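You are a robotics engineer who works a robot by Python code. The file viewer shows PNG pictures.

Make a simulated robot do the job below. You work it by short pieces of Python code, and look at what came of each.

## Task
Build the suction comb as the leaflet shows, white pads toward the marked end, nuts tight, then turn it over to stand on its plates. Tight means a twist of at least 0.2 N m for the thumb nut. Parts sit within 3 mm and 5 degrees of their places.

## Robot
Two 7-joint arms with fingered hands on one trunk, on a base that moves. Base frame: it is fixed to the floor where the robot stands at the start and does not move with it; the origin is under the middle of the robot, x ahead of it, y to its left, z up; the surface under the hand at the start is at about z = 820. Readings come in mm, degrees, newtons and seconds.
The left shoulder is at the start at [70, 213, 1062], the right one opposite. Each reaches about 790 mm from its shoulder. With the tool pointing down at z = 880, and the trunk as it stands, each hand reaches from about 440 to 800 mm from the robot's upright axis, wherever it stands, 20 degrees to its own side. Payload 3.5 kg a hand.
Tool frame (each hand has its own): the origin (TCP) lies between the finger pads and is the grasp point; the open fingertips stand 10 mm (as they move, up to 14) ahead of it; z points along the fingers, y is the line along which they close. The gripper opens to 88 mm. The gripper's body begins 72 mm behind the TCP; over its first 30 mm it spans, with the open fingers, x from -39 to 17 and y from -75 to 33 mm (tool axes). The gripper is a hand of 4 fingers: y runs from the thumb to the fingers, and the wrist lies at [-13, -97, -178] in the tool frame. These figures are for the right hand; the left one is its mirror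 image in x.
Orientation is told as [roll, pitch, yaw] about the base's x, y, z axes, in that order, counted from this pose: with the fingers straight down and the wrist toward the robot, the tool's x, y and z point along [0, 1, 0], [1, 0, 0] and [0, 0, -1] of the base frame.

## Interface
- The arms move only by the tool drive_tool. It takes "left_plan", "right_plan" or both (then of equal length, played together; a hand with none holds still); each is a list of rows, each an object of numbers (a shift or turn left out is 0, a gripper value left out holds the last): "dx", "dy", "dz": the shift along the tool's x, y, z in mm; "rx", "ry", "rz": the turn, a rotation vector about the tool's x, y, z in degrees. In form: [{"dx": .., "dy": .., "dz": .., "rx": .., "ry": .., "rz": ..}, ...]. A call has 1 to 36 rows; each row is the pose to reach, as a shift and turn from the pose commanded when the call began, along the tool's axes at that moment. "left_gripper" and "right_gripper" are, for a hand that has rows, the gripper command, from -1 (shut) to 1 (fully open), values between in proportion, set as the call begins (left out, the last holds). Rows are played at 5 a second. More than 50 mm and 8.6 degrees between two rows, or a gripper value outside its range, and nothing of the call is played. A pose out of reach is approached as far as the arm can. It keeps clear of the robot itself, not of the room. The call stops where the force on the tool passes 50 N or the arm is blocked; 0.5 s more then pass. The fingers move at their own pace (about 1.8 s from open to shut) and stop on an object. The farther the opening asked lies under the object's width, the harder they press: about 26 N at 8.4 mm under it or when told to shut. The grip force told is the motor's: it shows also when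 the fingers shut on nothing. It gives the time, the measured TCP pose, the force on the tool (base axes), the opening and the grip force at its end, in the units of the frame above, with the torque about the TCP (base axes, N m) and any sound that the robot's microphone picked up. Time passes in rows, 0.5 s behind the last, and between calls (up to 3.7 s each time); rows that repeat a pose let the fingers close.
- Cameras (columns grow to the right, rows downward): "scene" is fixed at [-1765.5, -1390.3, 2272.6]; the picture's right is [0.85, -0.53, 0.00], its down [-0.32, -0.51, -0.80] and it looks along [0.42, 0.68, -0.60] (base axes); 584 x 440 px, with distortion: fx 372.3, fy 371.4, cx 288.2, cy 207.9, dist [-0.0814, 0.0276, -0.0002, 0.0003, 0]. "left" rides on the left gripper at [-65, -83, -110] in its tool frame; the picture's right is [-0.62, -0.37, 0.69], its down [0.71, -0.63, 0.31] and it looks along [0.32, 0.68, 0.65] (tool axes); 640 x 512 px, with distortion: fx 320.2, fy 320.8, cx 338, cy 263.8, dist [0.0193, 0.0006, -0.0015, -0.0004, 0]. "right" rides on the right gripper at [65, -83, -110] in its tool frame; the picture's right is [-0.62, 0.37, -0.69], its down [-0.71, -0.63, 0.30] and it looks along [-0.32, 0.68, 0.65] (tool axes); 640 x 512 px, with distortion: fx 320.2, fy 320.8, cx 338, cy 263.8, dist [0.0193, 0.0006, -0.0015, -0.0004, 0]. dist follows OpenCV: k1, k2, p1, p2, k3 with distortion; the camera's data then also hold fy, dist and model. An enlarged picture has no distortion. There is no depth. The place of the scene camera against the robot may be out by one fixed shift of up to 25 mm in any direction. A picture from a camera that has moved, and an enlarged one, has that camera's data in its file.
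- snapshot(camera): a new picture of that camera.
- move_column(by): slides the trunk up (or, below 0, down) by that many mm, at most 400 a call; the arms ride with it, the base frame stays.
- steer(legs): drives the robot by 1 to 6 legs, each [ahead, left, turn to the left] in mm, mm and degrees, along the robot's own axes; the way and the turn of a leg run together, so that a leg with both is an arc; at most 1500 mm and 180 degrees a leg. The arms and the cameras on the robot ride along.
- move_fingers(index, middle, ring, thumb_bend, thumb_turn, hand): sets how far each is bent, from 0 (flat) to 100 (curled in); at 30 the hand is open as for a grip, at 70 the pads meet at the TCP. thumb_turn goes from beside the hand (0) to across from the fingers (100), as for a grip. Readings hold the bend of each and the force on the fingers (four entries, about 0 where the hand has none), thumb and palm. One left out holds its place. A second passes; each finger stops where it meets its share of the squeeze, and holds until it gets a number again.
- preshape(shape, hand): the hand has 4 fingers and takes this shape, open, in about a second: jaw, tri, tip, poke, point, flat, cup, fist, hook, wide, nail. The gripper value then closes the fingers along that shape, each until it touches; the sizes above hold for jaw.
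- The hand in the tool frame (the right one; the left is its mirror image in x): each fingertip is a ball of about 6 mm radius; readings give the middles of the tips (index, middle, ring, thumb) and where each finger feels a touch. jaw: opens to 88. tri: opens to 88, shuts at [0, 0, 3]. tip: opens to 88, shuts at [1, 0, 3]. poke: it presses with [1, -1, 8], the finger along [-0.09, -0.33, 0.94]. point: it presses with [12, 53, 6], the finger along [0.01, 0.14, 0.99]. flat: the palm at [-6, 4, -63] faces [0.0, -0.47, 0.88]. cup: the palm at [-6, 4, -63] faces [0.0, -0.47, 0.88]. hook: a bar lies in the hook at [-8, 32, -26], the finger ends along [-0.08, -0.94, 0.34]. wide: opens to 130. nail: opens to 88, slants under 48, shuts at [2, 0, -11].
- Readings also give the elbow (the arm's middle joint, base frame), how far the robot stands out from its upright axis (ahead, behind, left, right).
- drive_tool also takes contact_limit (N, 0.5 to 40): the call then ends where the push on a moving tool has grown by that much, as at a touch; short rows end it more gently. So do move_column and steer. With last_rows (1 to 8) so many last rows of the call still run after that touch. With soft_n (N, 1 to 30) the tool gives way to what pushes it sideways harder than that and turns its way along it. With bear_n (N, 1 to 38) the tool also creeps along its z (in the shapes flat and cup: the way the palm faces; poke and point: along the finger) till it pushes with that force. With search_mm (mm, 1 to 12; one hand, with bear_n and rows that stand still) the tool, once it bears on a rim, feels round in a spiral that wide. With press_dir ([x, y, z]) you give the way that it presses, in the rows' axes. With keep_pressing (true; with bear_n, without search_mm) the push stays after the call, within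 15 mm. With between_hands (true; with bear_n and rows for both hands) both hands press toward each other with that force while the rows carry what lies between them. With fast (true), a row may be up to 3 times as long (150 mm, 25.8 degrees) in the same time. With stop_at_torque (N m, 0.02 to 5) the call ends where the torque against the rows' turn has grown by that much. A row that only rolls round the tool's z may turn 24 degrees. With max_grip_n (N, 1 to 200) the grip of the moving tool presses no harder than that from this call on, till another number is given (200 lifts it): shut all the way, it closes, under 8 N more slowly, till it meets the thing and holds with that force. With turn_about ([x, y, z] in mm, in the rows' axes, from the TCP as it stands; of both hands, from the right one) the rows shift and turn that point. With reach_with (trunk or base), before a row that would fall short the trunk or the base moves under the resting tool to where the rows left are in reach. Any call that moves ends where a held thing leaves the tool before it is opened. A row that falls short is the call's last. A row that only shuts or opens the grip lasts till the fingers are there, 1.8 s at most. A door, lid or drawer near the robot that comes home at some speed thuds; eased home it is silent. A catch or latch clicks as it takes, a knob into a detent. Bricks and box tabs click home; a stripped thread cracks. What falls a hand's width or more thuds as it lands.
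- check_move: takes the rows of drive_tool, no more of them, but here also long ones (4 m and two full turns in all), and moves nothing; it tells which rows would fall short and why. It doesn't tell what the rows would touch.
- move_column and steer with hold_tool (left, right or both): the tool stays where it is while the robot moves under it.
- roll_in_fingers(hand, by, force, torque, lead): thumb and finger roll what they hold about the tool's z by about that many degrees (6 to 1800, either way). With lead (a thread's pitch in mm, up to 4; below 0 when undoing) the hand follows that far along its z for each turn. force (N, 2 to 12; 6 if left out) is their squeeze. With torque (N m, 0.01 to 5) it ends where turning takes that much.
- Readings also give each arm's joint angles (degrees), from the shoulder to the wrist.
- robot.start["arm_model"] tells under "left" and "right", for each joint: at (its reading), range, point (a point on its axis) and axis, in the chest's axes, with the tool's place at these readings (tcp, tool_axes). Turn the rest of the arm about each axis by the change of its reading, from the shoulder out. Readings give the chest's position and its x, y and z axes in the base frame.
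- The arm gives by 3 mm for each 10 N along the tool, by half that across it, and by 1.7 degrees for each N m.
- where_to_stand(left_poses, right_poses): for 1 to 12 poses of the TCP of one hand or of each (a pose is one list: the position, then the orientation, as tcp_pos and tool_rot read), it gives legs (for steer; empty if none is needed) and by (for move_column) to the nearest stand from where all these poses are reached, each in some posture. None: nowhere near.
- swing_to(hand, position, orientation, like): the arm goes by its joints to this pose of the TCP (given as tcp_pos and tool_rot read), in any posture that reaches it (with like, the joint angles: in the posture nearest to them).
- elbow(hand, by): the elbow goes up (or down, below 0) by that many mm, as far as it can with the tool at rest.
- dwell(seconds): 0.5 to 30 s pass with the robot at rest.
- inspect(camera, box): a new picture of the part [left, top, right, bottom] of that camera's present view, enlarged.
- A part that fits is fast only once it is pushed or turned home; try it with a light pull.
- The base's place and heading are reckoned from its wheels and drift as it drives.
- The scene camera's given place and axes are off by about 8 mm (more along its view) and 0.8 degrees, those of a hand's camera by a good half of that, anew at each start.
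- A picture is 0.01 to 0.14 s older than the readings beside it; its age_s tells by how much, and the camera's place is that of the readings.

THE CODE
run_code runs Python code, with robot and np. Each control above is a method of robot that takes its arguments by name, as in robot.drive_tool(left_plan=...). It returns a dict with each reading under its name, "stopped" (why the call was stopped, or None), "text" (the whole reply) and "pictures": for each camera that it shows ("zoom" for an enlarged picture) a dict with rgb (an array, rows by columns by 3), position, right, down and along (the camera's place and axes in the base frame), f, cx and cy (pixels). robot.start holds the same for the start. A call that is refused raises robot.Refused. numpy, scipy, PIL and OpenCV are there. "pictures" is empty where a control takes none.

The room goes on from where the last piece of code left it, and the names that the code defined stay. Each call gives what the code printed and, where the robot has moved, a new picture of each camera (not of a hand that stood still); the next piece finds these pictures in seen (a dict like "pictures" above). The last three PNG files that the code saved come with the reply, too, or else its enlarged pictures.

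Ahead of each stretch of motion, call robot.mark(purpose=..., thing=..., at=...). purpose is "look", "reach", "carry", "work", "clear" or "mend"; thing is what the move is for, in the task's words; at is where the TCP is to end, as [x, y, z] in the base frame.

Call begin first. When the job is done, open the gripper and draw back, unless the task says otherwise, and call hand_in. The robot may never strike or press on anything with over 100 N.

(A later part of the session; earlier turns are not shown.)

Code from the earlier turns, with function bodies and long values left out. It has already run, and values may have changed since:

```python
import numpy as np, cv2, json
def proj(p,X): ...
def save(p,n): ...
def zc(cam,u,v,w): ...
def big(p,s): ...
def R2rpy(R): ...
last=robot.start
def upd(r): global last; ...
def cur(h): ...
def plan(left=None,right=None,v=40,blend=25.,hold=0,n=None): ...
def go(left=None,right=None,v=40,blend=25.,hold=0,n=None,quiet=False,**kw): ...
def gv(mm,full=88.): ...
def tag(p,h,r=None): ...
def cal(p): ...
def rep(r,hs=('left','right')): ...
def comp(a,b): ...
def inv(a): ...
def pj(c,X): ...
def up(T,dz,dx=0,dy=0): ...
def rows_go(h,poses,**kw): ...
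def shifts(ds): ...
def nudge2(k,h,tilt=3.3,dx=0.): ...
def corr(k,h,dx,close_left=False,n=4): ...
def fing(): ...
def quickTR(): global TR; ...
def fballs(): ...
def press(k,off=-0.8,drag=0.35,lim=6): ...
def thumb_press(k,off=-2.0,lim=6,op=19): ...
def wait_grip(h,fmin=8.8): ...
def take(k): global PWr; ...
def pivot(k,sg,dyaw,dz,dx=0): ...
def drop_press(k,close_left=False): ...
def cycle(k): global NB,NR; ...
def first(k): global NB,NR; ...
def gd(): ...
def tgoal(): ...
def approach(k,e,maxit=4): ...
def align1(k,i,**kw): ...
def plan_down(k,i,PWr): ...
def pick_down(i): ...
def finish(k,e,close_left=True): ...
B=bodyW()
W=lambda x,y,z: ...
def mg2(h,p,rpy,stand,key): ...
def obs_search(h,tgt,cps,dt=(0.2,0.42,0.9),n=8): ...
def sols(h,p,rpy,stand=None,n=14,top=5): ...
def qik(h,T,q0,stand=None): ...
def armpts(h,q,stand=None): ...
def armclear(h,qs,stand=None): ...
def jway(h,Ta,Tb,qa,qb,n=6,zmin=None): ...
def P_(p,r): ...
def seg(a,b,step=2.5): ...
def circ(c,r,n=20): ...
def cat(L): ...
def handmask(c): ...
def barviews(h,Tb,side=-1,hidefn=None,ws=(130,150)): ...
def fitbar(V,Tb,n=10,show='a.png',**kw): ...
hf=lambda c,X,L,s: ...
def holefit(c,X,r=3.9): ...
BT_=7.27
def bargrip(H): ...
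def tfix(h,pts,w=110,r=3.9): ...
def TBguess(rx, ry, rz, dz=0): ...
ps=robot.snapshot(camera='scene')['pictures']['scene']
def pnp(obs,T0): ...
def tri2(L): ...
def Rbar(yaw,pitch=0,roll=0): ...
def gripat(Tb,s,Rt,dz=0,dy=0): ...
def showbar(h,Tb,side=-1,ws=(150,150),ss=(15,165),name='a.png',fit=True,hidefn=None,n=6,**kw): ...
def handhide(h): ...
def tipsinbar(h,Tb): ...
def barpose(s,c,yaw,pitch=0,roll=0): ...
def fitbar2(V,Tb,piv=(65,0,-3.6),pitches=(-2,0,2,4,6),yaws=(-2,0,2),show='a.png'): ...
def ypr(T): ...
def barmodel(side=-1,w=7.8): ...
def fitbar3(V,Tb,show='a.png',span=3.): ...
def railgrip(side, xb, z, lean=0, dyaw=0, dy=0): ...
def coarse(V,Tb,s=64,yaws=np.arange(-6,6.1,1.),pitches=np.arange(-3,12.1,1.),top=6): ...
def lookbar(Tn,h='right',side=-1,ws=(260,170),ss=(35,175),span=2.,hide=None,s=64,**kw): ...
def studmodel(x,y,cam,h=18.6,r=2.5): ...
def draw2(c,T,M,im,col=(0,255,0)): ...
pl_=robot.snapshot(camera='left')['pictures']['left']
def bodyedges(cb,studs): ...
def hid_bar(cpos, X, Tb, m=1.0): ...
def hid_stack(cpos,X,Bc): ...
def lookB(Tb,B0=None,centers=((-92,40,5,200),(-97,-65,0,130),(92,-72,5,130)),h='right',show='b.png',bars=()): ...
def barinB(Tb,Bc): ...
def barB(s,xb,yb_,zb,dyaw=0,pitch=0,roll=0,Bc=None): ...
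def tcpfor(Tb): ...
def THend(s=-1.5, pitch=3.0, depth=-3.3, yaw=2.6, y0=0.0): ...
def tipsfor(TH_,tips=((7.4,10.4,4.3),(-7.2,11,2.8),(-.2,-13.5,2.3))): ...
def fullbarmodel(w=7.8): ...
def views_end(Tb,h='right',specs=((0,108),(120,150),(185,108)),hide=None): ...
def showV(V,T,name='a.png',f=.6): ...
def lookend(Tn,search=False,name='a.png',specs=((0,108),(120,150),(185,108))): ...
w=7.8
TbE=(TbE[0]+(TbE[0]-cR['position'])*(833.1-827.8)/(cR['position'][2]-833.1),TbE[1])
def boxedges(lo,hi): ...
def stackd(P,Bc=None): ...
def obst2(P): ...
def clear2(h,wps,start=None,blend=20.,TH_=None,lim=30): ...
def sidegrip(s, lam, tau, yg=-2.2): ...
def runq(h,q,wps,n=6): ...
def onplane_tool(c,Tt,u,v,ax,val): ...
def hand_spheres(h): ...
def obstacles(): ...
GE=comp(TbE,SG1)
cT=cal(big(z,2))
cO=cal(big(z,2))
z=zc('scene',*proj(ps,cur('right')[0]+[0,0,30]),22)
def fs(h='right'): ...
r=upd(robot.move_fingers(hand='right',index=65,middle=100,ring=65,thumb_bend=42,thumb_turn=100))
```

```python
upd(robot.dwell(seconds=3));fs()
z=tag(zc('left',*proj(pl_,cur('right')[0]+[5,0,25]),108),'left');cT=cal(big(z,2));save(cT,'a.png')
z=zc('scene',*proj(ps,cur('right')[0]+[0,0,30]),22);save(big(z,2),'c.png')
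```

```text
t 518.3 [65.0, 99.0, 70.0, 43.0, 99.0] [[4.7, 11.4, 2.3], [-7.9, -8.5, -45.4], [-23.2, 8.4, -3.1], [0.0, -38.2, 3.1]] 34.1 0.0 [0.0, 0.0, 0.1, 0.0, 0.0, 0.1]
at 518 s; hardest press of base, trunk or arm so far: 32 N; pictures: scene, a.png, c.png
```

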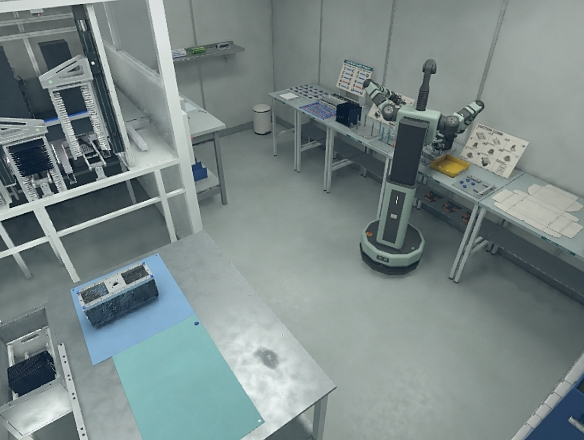

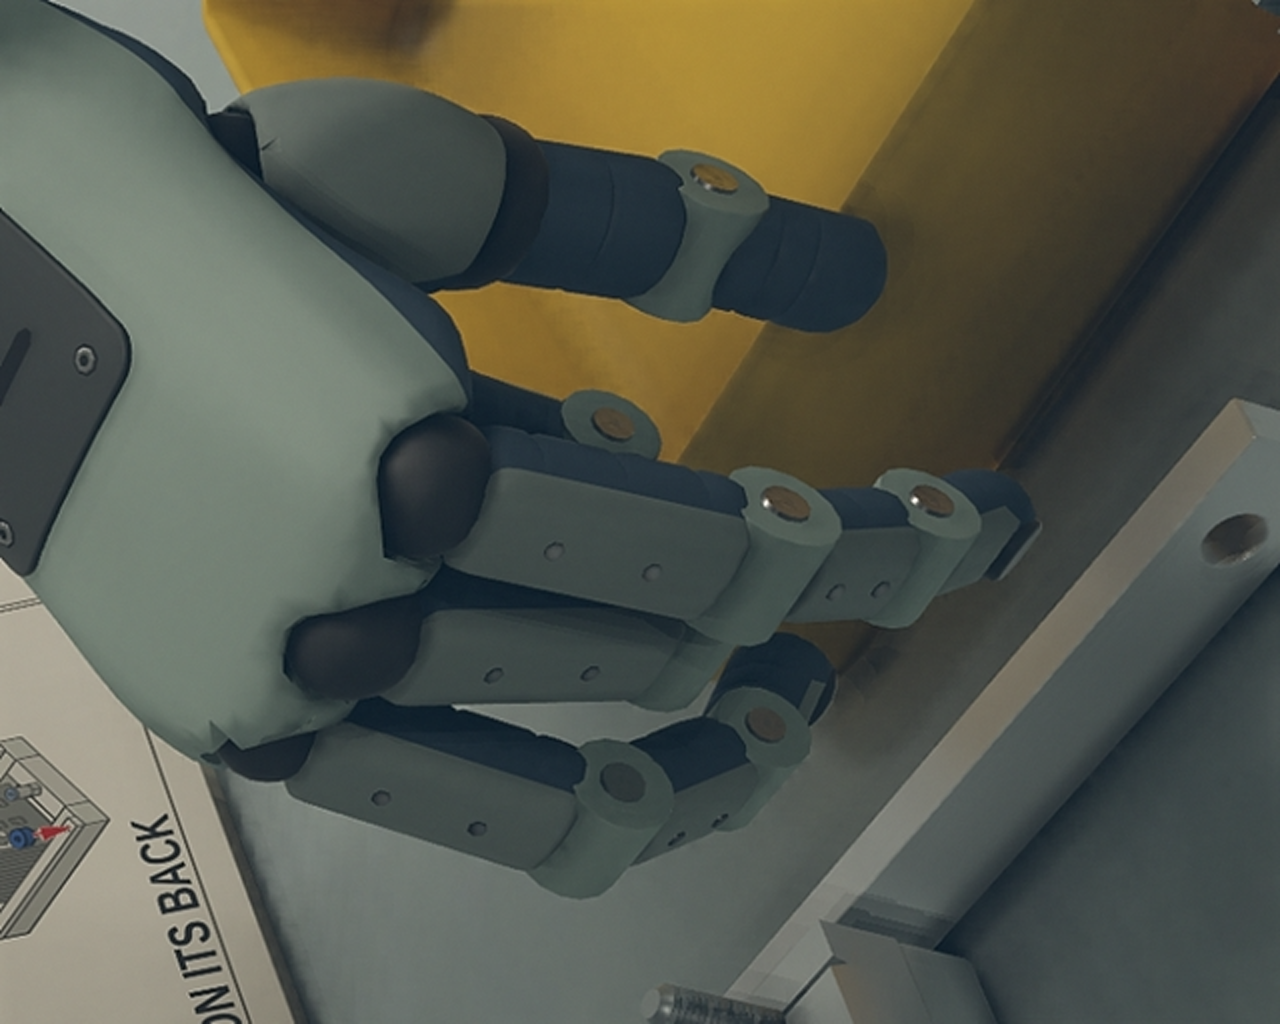

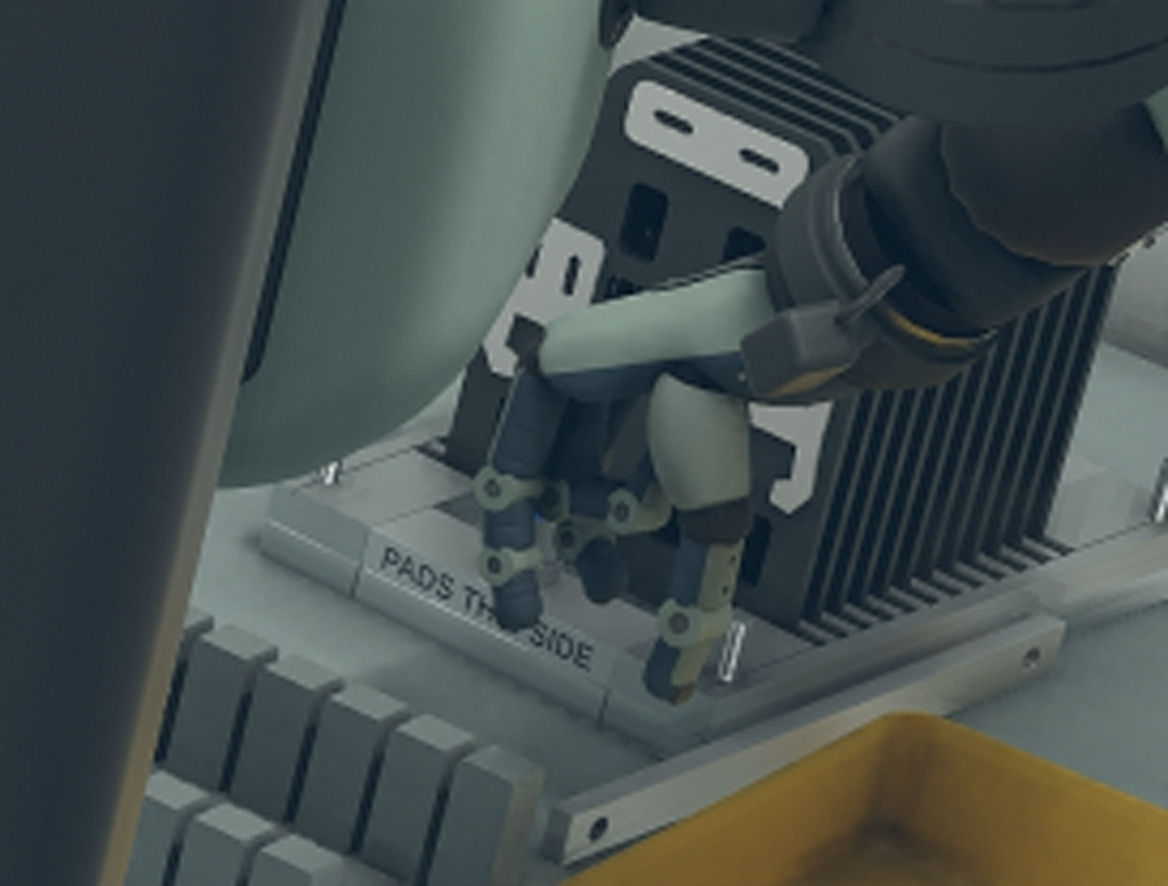

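```python
r=upd(robot.move_fingers(hand='right',thumb_bend=61));fs()
upd(robot.dwell(seconds=0.8));fs()
z=tag(zc('left',*proj(pl_,cur('right')[0]+[5,0,25]),108),'left');cT=cal(big(z,2));save(cT,'a.png')
```

```text
t 519.2 [65.0, 100.0, 65.0, 61.0, 100.0] [[4.7, 11.4, 2.3], [-7.4, -5.8, -48.5], [-22.3, 12.2, -0.6], [0.8, -17.0, 3.5]] 14.1 0.0 [0.1, 0.0, 0.0, 0.0, 0.0, 0.0]
  t 520.0 [65.0, 100.0, 65.0, 61.0, 100.0] [[4.7, 11.4, 2.3], [-7.4, -5.8, -48.5], [-22.3, 12.2, -0.6], [0.8, -17.0, 3.5]] 14.0 0.0 [0.1, 0.0, 0.0, 0.0, 0.0, 0.1]
at 520 s; hardest press of base, trunk or arm so far: 32 N; pictures: scene, right, a.png
```

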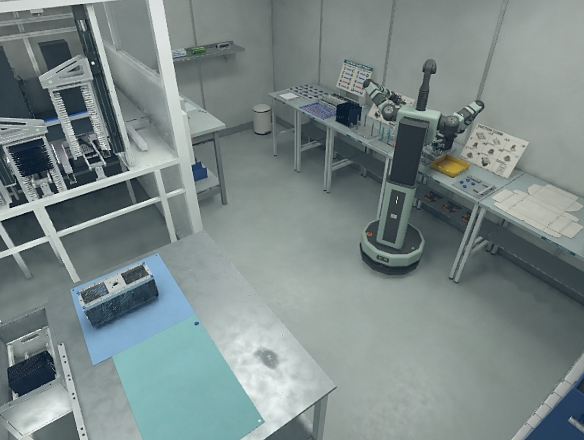

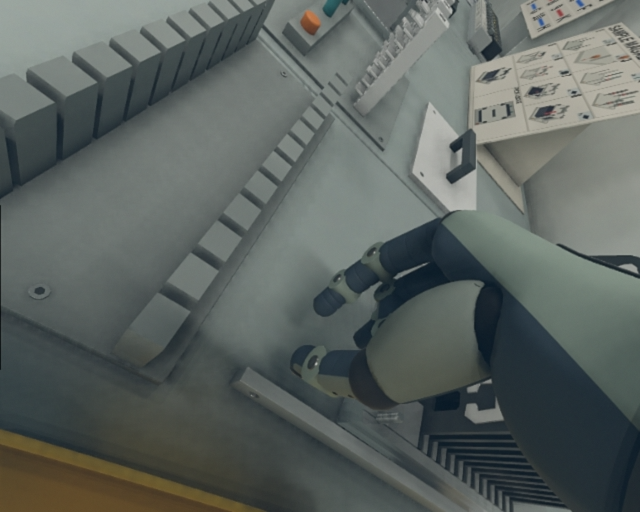

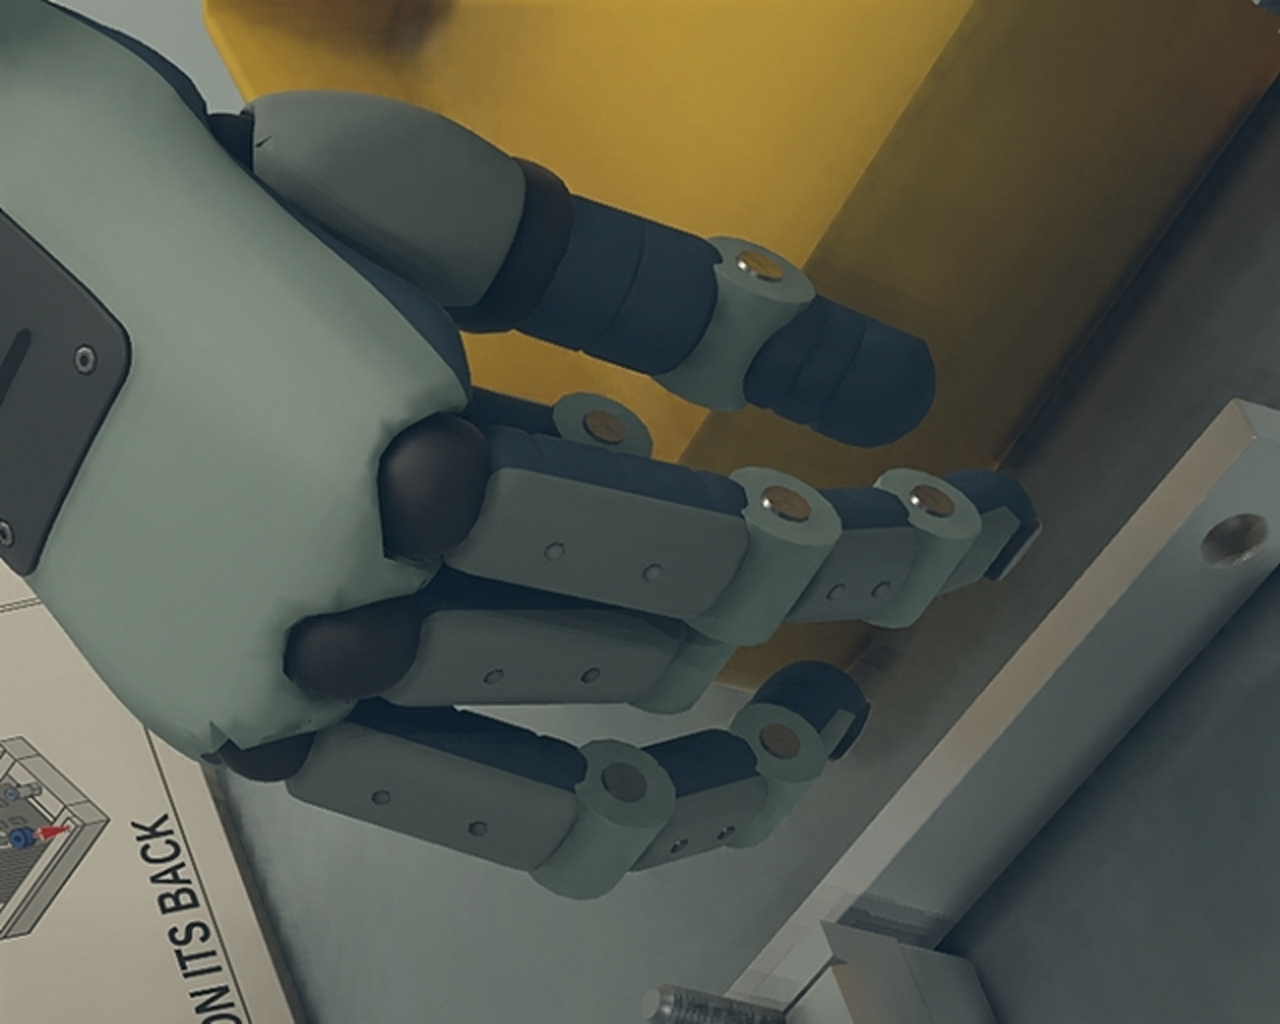

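```python
Tt=cur('right')
for nm,u,v,xs in [('rDIPcap',779,740,(-16,-17,-18)),('rPIPcap',623,781,(-18,-19.5,-21)),('iDIPcap',932,501,(11,12,13)),('iPIPcap',786,503,(11.5,12.5,13.5)),('rtip',815,712,(-22.3,)),('itip',985,520,(4.7,)),('ttip',878,390,(0.8,))]:
    print(nm,[onplane_tool(cT,Tt,u,v,0,x)[0].tolist() for x in xs])
print(pj(cT,Tt[0]+np.array(last['right_fingertips'])@Tt[1].T)[0])
```

```text
rDIPcap [[-16.0, 26.4, -10.0], [-17.0, 25.2, -9.0], [-18.0, 24.1, -8.1]]
rPIPcap [[-18.0, 34.2, -29.8], [-19.5, 32.5, -28.6], [-21.0, 30.8, -27.3]]
iDIPcap [[11.0, 17.2, -5.2], [12.0, 18.6, -6.2], [13.0, 19.9, -7.2]]
iPIPcap [[11.5, 21.9, -24.0], [12.5, 23.2, -25.0], [13.5, 24.6, -25.9]]
rtip [[-22.3, 13.3, 1.9]]
itip [[4.7, 10.5, 7.3]]
ttip [[0.8, -15.2, 4.1]]
[[946.62 519.38]
 [437.96 437.87]
 [792.95 702.46]
 [869.5  379.18]]
at 520 s; hardest press of base, trunk or arm so far: 32 N; pictures: none, as the robot has not moved
```

```python
def barF(side,theta,zfar,pitch,roll=0,dx=0,dy=0,Bc=None):
    # bar with the far hole's underside over the far stud at height zfar, swung outward by theta
    return barB(183.8,91.9+dx,side*71.9+dy,zfar,-side*theta,pitch,roll,Bc)
def endgrip(Tb,head,tau,s=-9.0):
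    # left hand, thumb on top, coming along 'head' (world heading), pinching the bar's near end
    c=Tb[0]+Tb[1]@[s,0,-BT_/2];Rm=Rbar(head,tau,0)@np.array([(0,-1,0),(0,0,-1),(1,0,0)],float).T
    return (c-Rm@[0,0,3.1],Rm)
SG1=sidegrip(48,15,1.5,-2.0);GE=comp(TbE,SG1);PE=up(GE,24);TH1=inv(SG1)
mids=[P_((655,240,893),(3,0,40)),P_((668,232,880),(0,10,-25))]
q=runq('right',np.array(last['right_joint angles']),[cur('right')]+mids+[PE,GE]);print(clear2('right',mids+[PE,GE]))
seq=[comp(up(TbE,66),SG1),comp(barB(48,-112,-105,64,3,0,-45),SG1),comp(barF(-1,10,58,1,dx=-10,dy=-8),SG1),comp(barF(-1,10,27,2),SG1),comp(barF(-1,10,10,3),SG1)]
q=runq('right',q,[GE]+seq);print(clear2('right',seq,start=GE,TH_=TH1,blend=8))
def two(TLh,TRh):
    SL,rL=hand_spheres('left');SR,rR=hand_spheres('right');A=TLh[0]+SL@TLh[1].T;C=TRh[0]+SR@TRh[1].T
    d=np.linalg.norm(A[:,None]-C[None],axis=2)-rL[:,None]-rR[None];return round(d.min(),1),np.unravel_index(d.argmin(),d.shape)
for head in (-20,-35):
    for Tb_ in (barF(-1,10,10,3),barF(-1,0,0.8,3.5)):
        TL_=endgrip(Tb_,head,8);print(head,TL_[0].round(),R2rpy(TL_[1]).round(),two(TL_,seq[-1]),clear2('left',[TL_],start=up(TL_,1)))
        sols('left',TL_[0],R2rpy(TL_[1]),n=10,top=2)
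```

```text
[655. 240. 893.] [ 3.  0. 40.] [107  27  30 125  18  46 -28] 53 19 0.0
   [668. 232. 880.] [  0.  10. -25.] [106   1  36 108  58  11  65] 94 20 0.0
   [696. 225. 857.] [ 15.  -1. -91.] [ 94 -17  26  73  70 -27 116] 54 6 0.0
   [696. 225. 833.] [ 15.  -1. -91.] [ 89 -18  24  68  70 -26 114] 5 5 0.0
{('hand', 'tray'): (np.float64(9.3), 0.99, 6), ('hand', 'body'): (np.float64(7.5), 1.0, 2), ('hand', 'table'): (np.float64(1.3), 1.0, 1), ('hand', 'stack'): (np.float64(9.5), 1.0, 22)}
   [696. 225. 899.] [ 15.  -1. -91.] [102 -16  28  81  69 -30 118] 14 5 0.0
   [702. 208. 914.] [ 15.  44. -89.] [110  32  39 119  45  15 114] 51 15 0.0
   [763. 205. 908.] [ -29.   88. -125.] [ 85  62  45  98  -6 -13  70] 58 26 0.0
   [774. 213. 879.] [ -44.   87. -140.] [ 79  57  48  90  -8 -15  72] 8 47 0.0
   [774. 213. 864.] [ -52.   86. -148.] [ 76  55  49  87  -9 -16  72] 3 55 0.0
{('hand', 'tray'): (np.float64(5.3), 0.96, 11), ('hand', 'table'): (np.float64(1.3), 0.0, 1), ('hand', 'body'): (np.float64(7.5), 0.02, 2), ('hand', 'stack'): (np.float64(9.5), 0.03, 22), ('bar', 'table'): (np.float64(0.0), 0.0, 3), ('bar', 'body'): (np.float64(3.4), 0.0, 86), ('bar', 'stack'): (np.float64(8.1), 1.0, 66), ('bar', 'tray'): (np.float64(16.6), 1.0, 1)}
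-20 [715. 210. 869.] [  0.  82. 160.] (np.float64(23.5), (np.int64(1), np.int64(12))) {('hand', 'tray'): (np.float64(9.9), 0.5, 12), ('hand', 'table'): (np.float64(17.3), 0.5, 6), ('hand', 'rackbase'): (np.float64(18.3), 0.5, 18), ('hand', 'body'): (np.float64(10.7), 0.5, 3)}
    27 [50.  4. 88. 83. 17. 44. 75.] [ 388.  480. 1069.]
    22 [ 66.  -1.  67.  83.  17.  40. 100.] [ 434.  478. 1132.]
-20 [712. 244. 861.] [  0.  82. 160.] (np.float64(44.5), (np.int64(1), np.int64(1))) {('hand', 'table'): (np.float64(9.8), 0.5, 6), ('hand', 'rackbase'): (np.float64(13.9), 0.5, 18), ('hand', 'body'): (np.float64(0.0), 0.5, 3)}
    32 [ 40.   9. 101.  85.  17.  44.  59.] [ 349.  488. 1038.]
    26 [ 70.   3.  62.  85.  13.  36. 102.] [ 432.  498. 1147.]
-35 [715. 211. 869.] [  0.  82. 145.] (np.float64(25.3), (np.int64(1), np.int64(12))) {('hand', 'tray'): (np.float64(13.0), 0.0, 1), ('hand', 'table'): (np.float64(17.3), 0.5, 6), ('hand', 'rackbase'): (np.float64(26.0), 0.5, 18), ('hand', 'body'): (np.float64(8.5), 0.5, 3)}
    27 [67.  4. 69. 81. 16. 24. 85.] [ 425.  500. 1134.]
-35 [713. 245. 861.] [  0.  82. 145.] (np.float64(44.4), (np.int64(0), np.int64(1))) {('hand', 'table'): (np.float64(9.8), 0.5, 6), ('hand', 'rackbase'): (np.float64(22.2), 0.5, 18), ('hand', 'body'): (np.float64(-2.6), 0.5, 3)}
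    35 [47. 12. 99. 81. 27. 27. 58.] [ 363.  510. 1062.]
    24 [ 79.   1.  49.  83.   3.  19. 100.] [ 445.  500. 1185.]
at 520 s; hardest press of base, trunk or arm so far: 32 N; pictures: none, as the robot has not moved
```

```python
robot.mark(purpose='mend',thing='bar',at=GE[0].tolist())
PE=up(GE,20,0,1.5)
pl=plan(right=mids+[PE],v=36);print(len(pl['right_plan']))
r=go(right=mids+[PE],v=36,right_gripper=gv(24));fs();print(r['right_shape'])
```

```text
30
t 526.3 stopped: None 
  right [696.2, 227.5, 851.1] [14.9, -1.3, -90.4] F [0.6, 0.7, 0.0] T [0.02, 0.03, 0.01] op 23.0 gf 0.0 q [92, -15, 29, 72, 73, -24, 114]
  >> ['hardest press of base, trunk or arm so far: 32 N']
  t 526.3 [59.0, 59.0, 95.0, 60.0, 100.0] [[6.8, 17.5, 2.6], [-7.1, 17.4, 3.1], [-21.6, -5.6, -46.3], [-0.4, -19.1, 2.6]] 23.0 0.0 [0.1, 0.0, 0.0, 0.1, 0.1, 0.0]
tri
at 526 s; hardest press of base, trunk or arm so far: 32 N; pictures: scene, right
```

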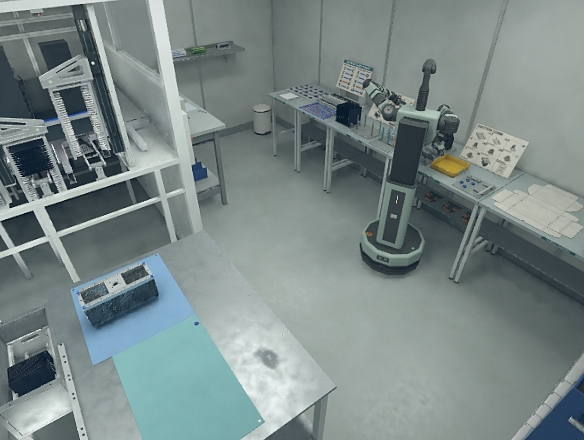

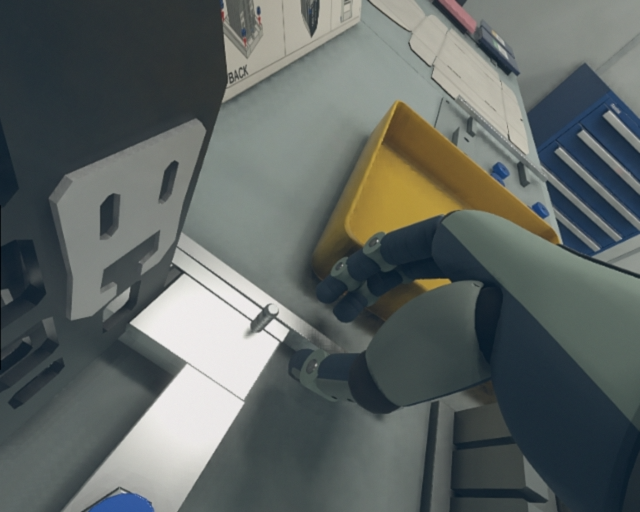

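```python
c=cal(tag(big(zc('right',270,305,200),2),'right'));c={k:v for k,v in c.items() if not k.startswith('g')}
M=cat([seg((20,-w,0),(130,-w,0),3),seg((20,-w,-BT_),(130,-w,-BT_),3)])
im=draw2(c,TbE,M,c['rgb'].copy());cb=B[1].T@(c['position']-B[0])
im=draw2(c,B,cat([studmodel(-91.9,-71.9,cb,20,2.9),seg((-104.3,-80,0),(-104.3,0,0),2.5),seg((-104.3,-80,0),(-50,-80,0),2.5)]),im,(255,0,0));save(im,'a.png')
z=tag(zc('left',*proj(pl_,cur('right')[0]+[0,0,0]),108),'left');cT=cal(big(z,2));save(cT,'b.png')
print(tipsinbar('right',TbE))
```

```text
[[54.4, -22.9, -19.5], [41.1, -18.9, -19.4], [47.6, -20.3, 17.1]]
at 526 s; hardest press of base, trunk or arm so far: 32 N; pictures: a.png, b.png
```

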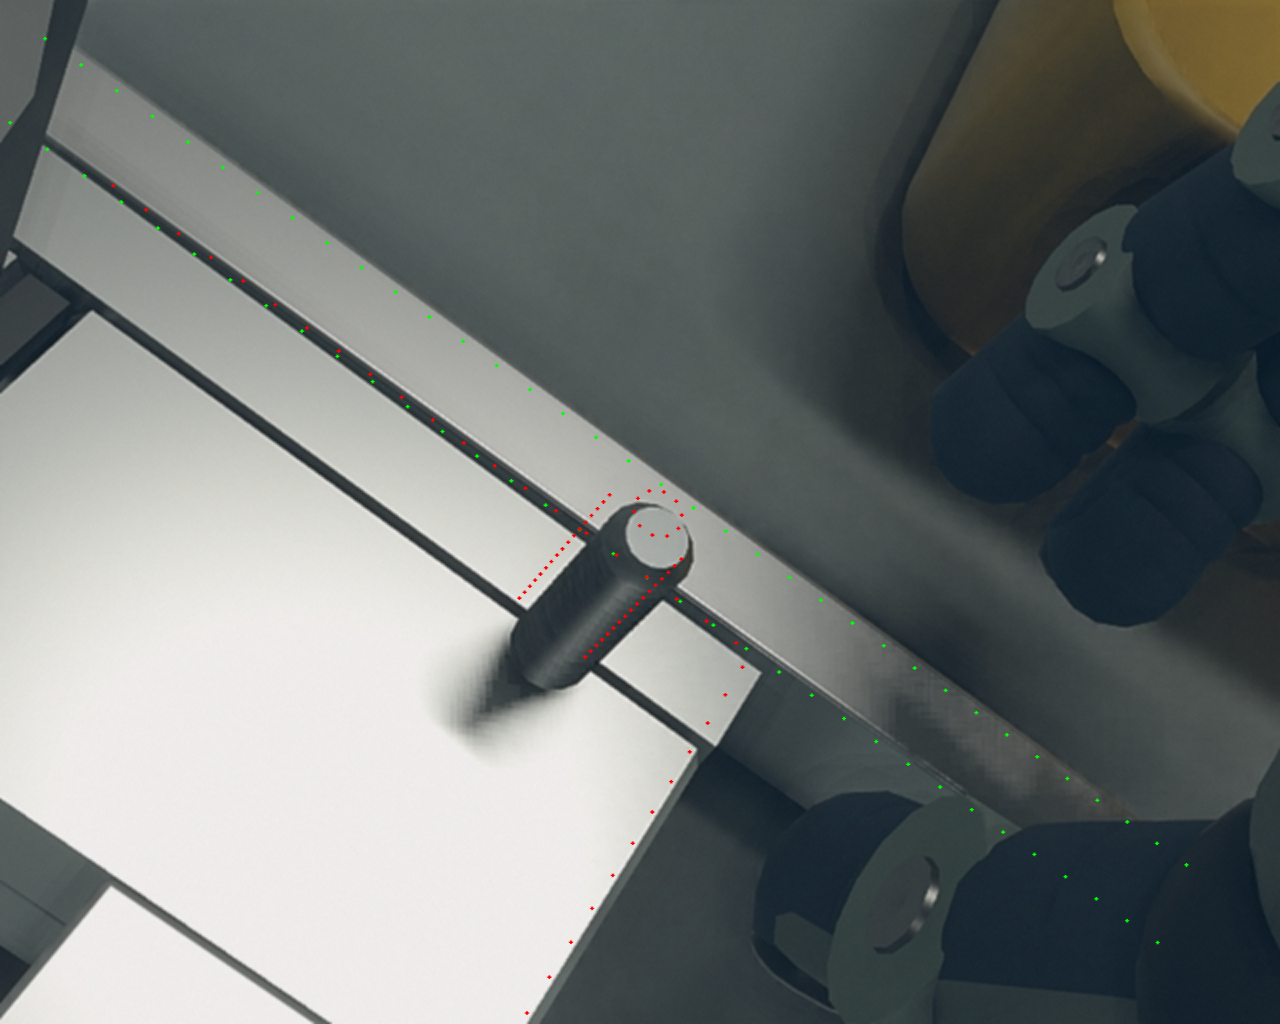

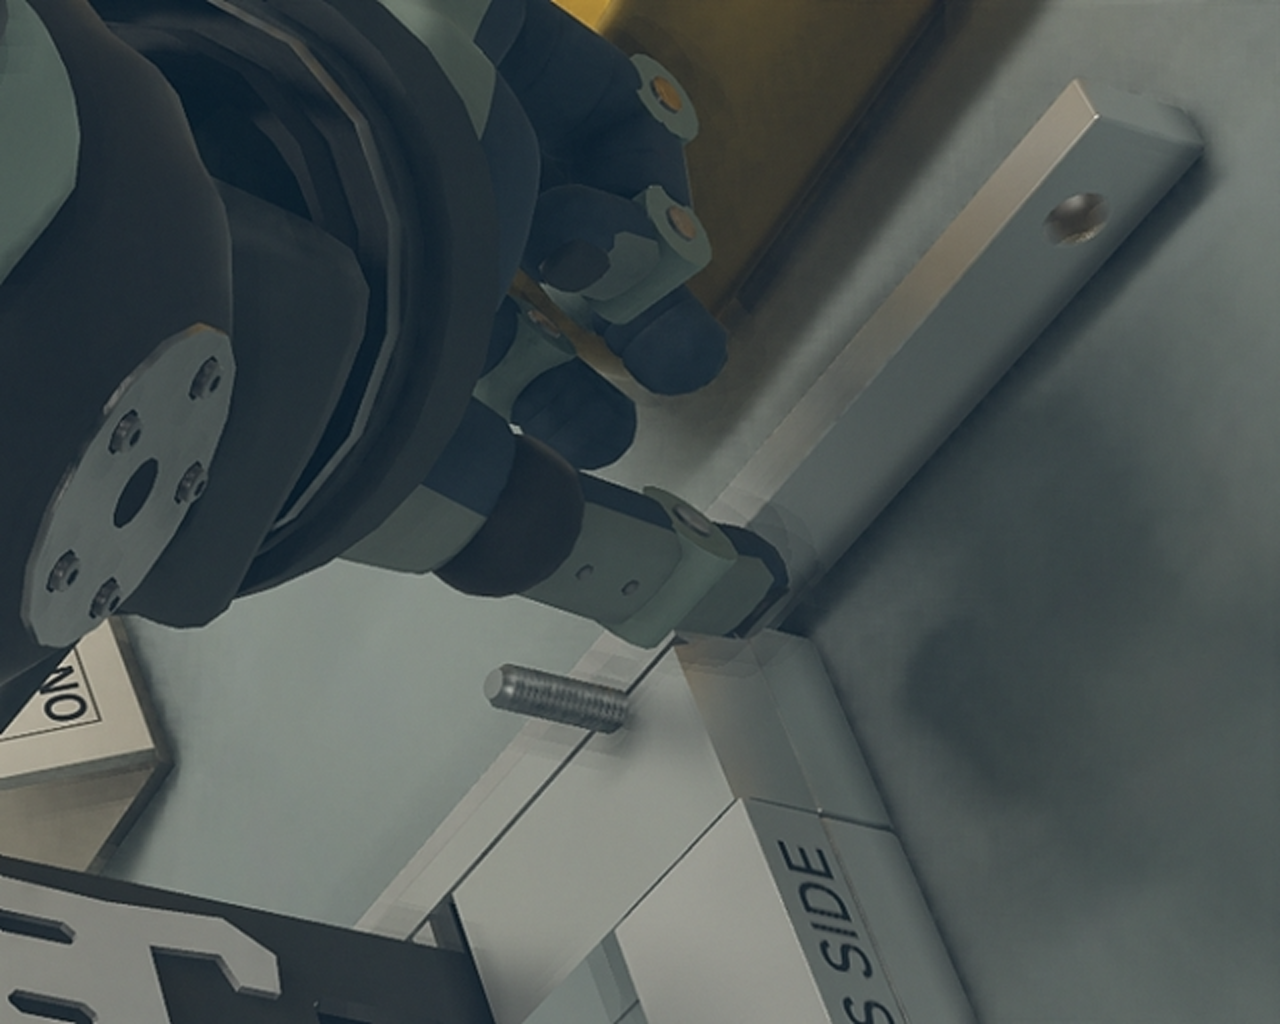

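```python
t0,R0_=cur('right')
r=rows_go('right',[(t0+np.array(d,float),R0_) for d in [(0,-1.5,-2),(0,-2.8,-6),(0,-2.8,-11),(0,-2.8,-15),(0,-2.8,-17.5),(0,-2.8,-18)]],right_gripper=gv(15),contact_limit=3);fs()
c=cal(tag(big(zc('right',290,315,160),2),'right'));c={k:v for k,v in c.items() if not k.startswith('g')}
im=draw2(c,TbE,M,c['rgb'].copy());save(im,'a.png')
z=tag(zc('left',*proj(pl_,cur('right')[0]+[0,0,0]),108),'left');cT=cal(big(z,2));save(cT,'b.png')
print(tipsinbar('right',TbE))
```

```text
t 527.7 stopped: None 
  right [695.3, 224.4, 832.4] [14.8, -1.4, -90.3] F [1.1, 0.3, -0.1] T [0.01, 0.0, -0.04] op 13.8 gf 0.1 q [89, -16, 28, 70, 72, -23, 114]
  >> ['hardest press of base, trunk or arm so far: 32 N']
  t 527.7 [63.0, 64.0, 95.0, 64.0, 100.0] [[6.5, 13.4, 2.8], [-7.6, 13.1, 2.5], [-21.6, -5.6, -46.3], [0.1, -14.2, 3.7]] 13.8 0.1 [0.0, 0.0, 0.0, 0.1, 0.1, 0.1]
[[53.3, -3.9, -18.5], [39.6, -0.6, -18.2], [47.4, -0.7, 9.1]]
at 528 s; hardest press of base, trunk or arm so far: 32 N; pictures: scene, right, a.png, b.png
```

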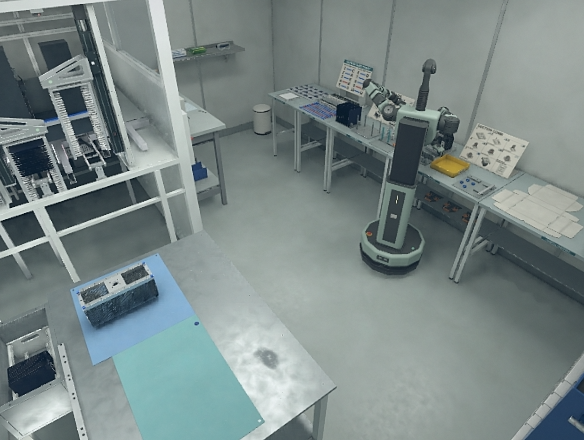

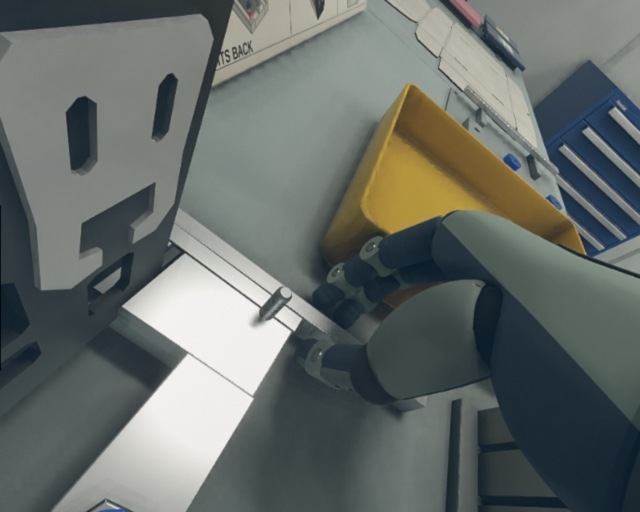

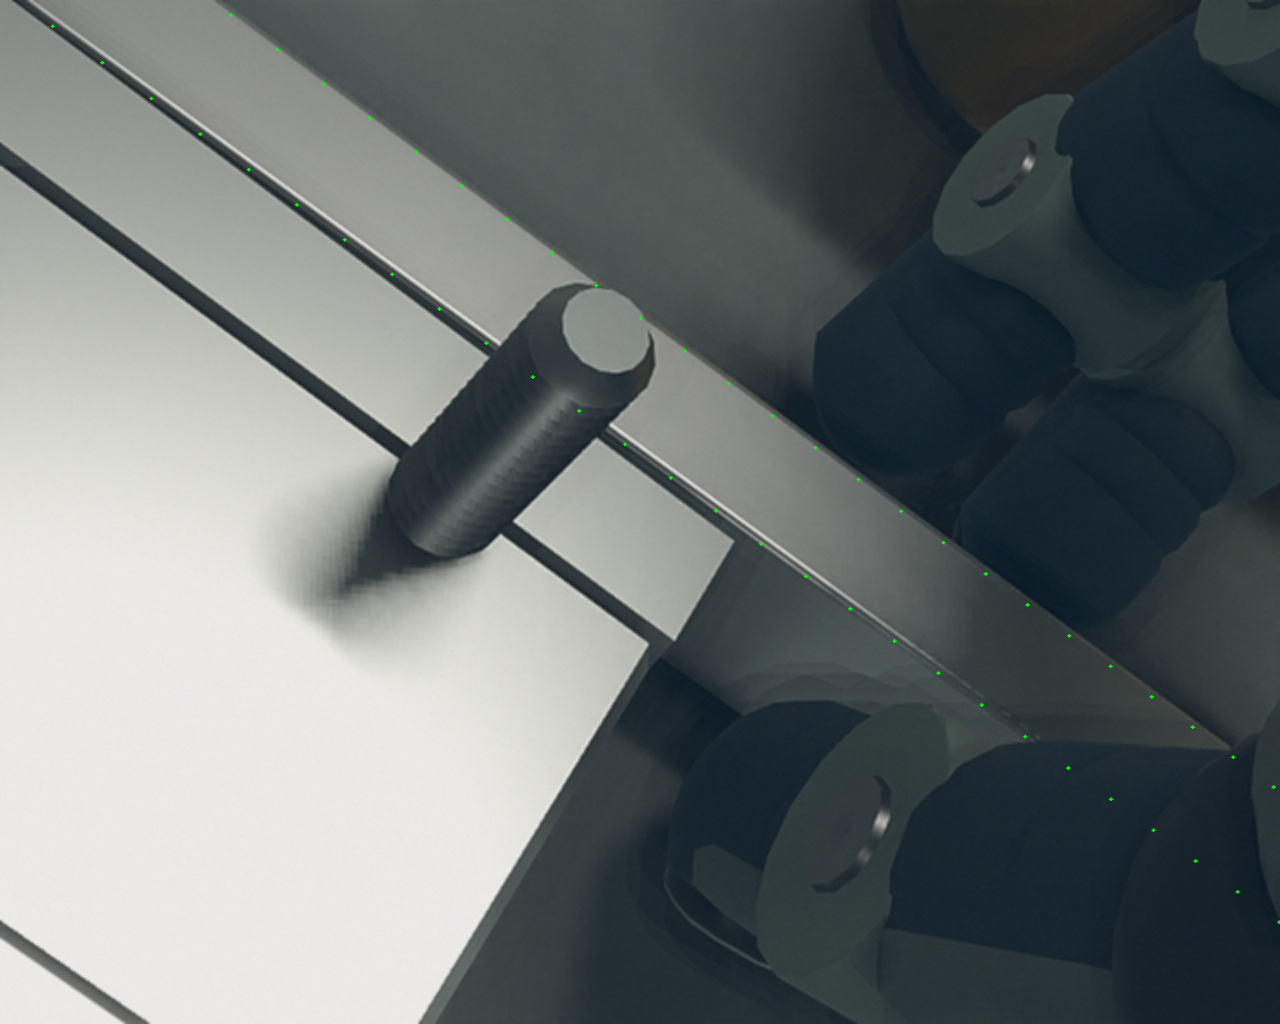

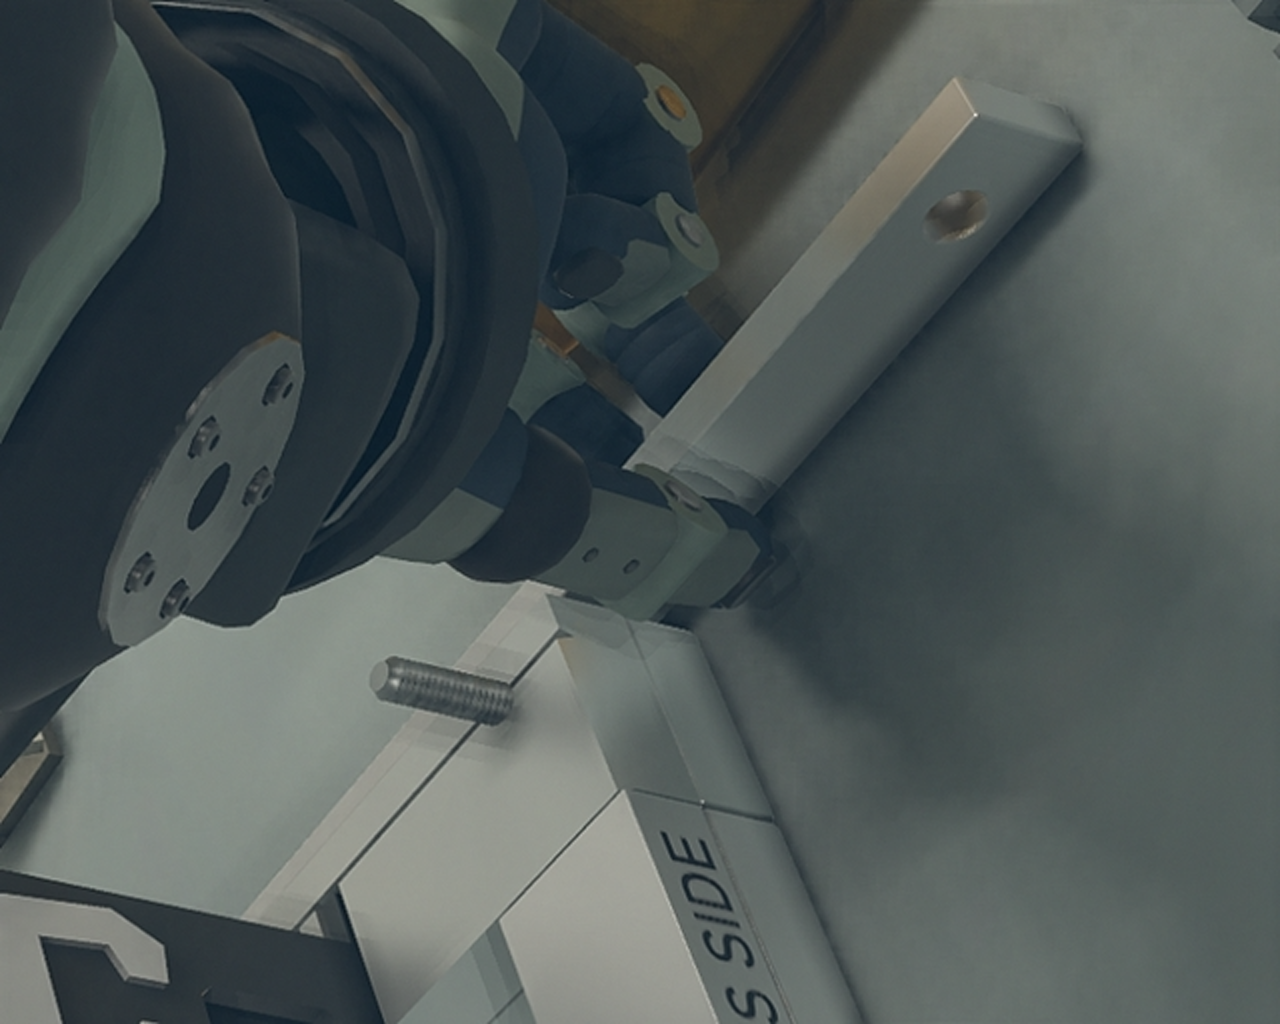

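```python
r=upd(robot.drive_tool(right_plan=[dict(dy=-0.5),dict(dy=-0.6),dict(dy=-0.6)],right_gripper=-1,max_grip_n=12));fs()
wait_grip('right',9.5);fs()
upd(robot.move_fingers(hand='right',ring=100));fs();print(last.get('right_touch'));rep(last,['right'])
z=tag(zc('left',*proj(pl_,cur('right')[0]+[0,0,0]),108),'left');cT=cal(big(z,2));save(cT,'b.png')
print(tipsinbar('right',TbE))
```

```text
t 529.3 [68.0, 69.0, 99.0, 69.0, 100.0] [[6.2, 8.3, 4.5], [-6.9, 8.4, 3.0], [-21.1, -5.9, -50.8], [0.4, -6.5, 2.5]] 4.0 11.9 [5.7, 5.0, 0.0, 0.0, 10.7, 0.0]
  t 529.3 [68.0, 69.0, 99.0, 69.0, 100.0] [[6.2, 8.3, 4.5], [-6.9, 8.4, 3.0], [-21.1, -5.9, -50.8], [0.4, -6.5, 2.5]] 4.0 11.9 [5.7, 5.0, 0.0, 0.0, 10.7, 0.0]
  t 530.2 [68.0, 69.0, 100.0, 69.0, 100.0] [[6.2, 8.3, 4.5], [-6.9, 8.4, 3.0], [-20.6, -7.7, -52.4], [0.4, -6.5, 2.5]] 1.5 10.3 [5.7, 5.0, 0.0, 0.1, 10.6, 0.0]
[[6.5, 5.7, 3.6], [-6.1, 4.0, 3.1], None, [0.0, -3.9, 2.4]]
t 530.2 stopped: None 
  right [695.4, 225.0, 833.1] [14.9, -1.3, -90.3] F [-0.4, -0.1, 1.3] T [-0.01, -0.03, 0.03] op 1.5 gf 10.3 q [89, -16, 28, 70, 72, -23, 114]
  >> ['hardest press of base, trunk or arm so far: 32 N']
[[53.6, -2.7, -12.8], [40.6, -0.8, -12.9], [47.5, -2.8, 2.0]]
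at 530 s; hardest press of base, trunk or arm so far: 32 N; pictures: scene, right, b.png
```

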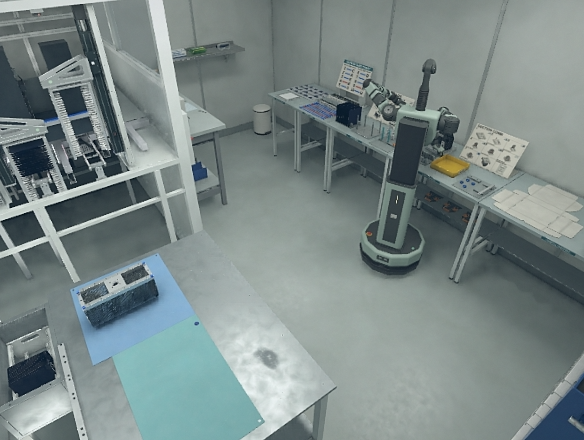

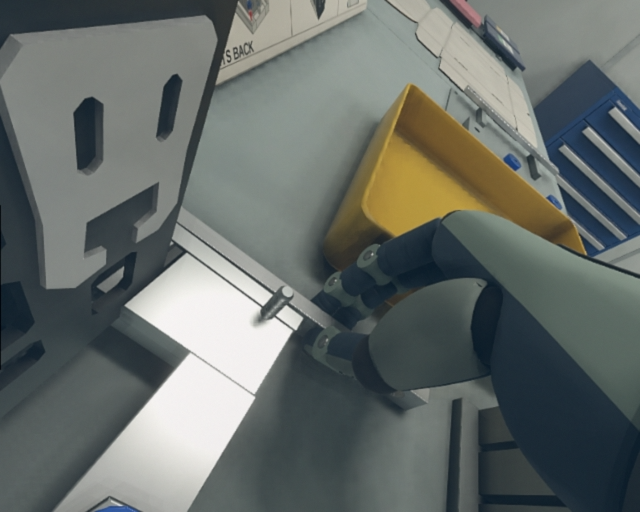

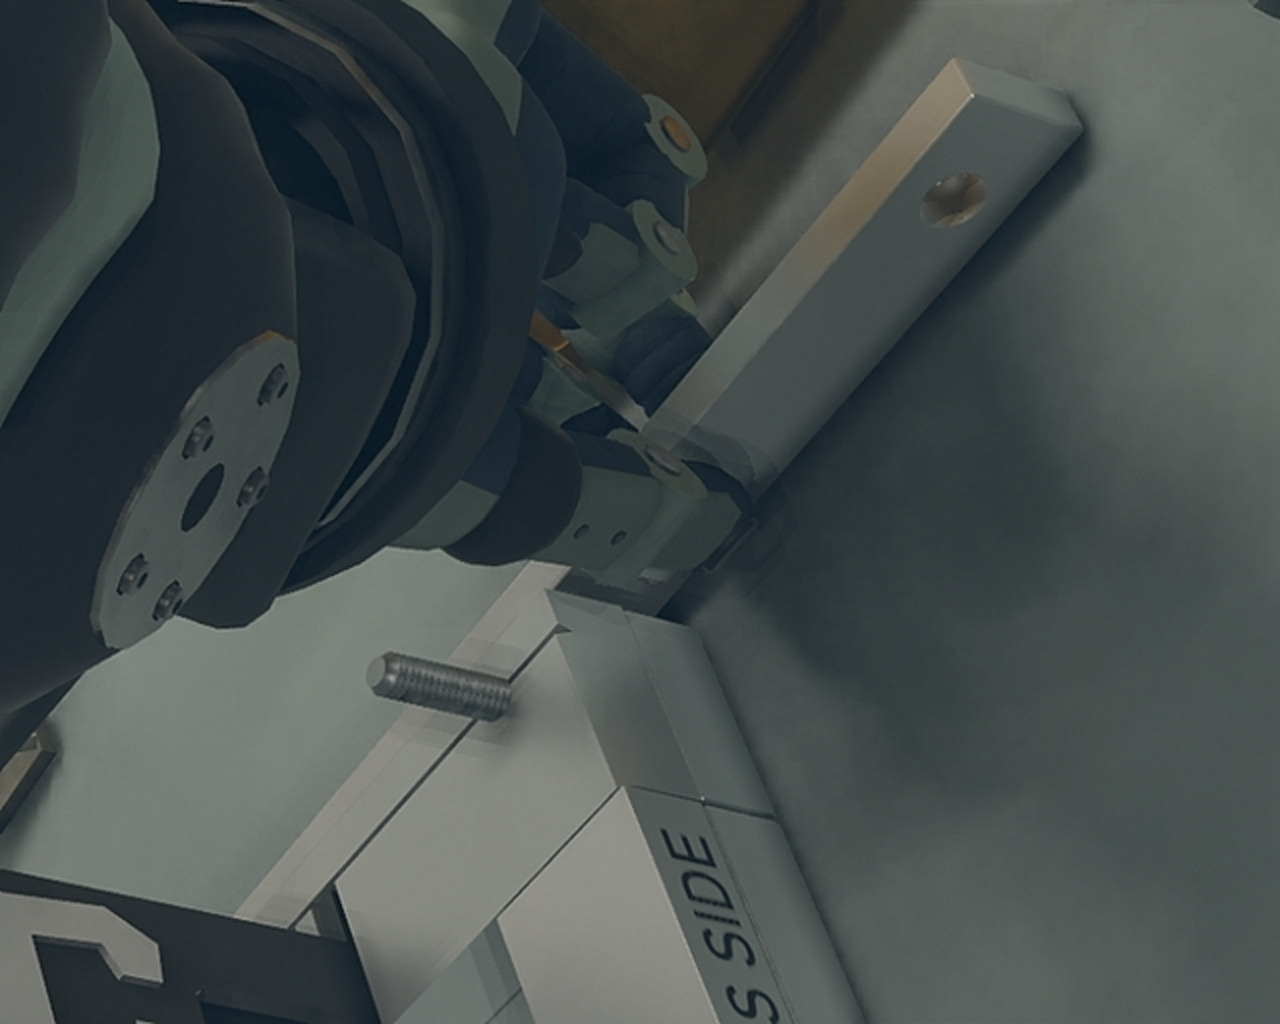

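```python
Tn=(TbE[0]+[0,-1.6,0],TbE[1]);TH=comp(inv(cur('right')),Tn)
seq=[tcpfor(up(Tn,64,-2,-5)),tcpfor(barB(48,-112,-107,64,3,-2,-45)),tcpfor(barF(-1,9,62,-2,dx=-8,dy=-12)),tcpfor(barF(-1,9,50,-1.5,dx=0,dy=-10))]
print(clear2('right',seq,TH_=TH,blend=15))
pl=plan(right=seq,v=20,blend=15);print(len(pl['right_plan']),robot.check_move(**pl)['text'])
robot.mark(purpose='carry',thing='bar',at=seq[-1][0].tolist())
r=go(right=seq,v=20,blend=15,hold=1);fs();print(last.get('right_touch'))
```

```text
{('hand', 'tray'): (np.float64(7.9), 0.99, 11), ('hand', 'table'): (np.float64(1.6), 0.0, 1), ('hand', 'body'): (np.float64(8.3), 0.0, 2), ('hand', 'stack'): (np.float64(10.5), 0.0, 22), ('bar', 'table'): (np.float64(0.0), 0.0, 3), ('bar', 'body'): (np.float64(5.0), 0.0, 86), ('bar', 'stack'): (np.float64(17.5), 1.0, 67), ('bar', 'tray'): (np.float64(25.3), 1.0, 1)}
31 every row is in reach
right fingertips at the last pose, as now bent (base frame): [[781.0, 207.0, 887.0], [767.0, 207.0, 887.0], [746.0, 154.0, 903.0], [773.0, 206.0, 902.0]]
t 537.3 stopped: None 
  right [771.5, 204.2, 895.6] [64.3, 88.1, -33.0] F [0.1, -0.1, -0.7] T [0.0, 0.04, 0.02] op 2.4 gf 11.2 q [89, 56, 32, 96, -18, -10, 73]
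  >> ['hardest press of base, trunk or arm so far: 32 N']
  t 537.3 [67.0, 70.0, 100.0, 69.0, 100.0] [[6.1, 9.1, 3.5], [-7.6, 7.1, 2.2], [-20.6, -7.7, -52.4], [1.1, -7.9, 1.6]] 2.4 11.2 [7.1, 4.5, 0.1, 0.0, 10.8, 0.0]
[[6.7, 4.4, 4.0], [-7.0, 2.8, 1.5], None, [1.3, -3.5, 2.0]]
at 537 s; hardest press of base, trunk or arm so far: 32 N; pictures: scene, right
```

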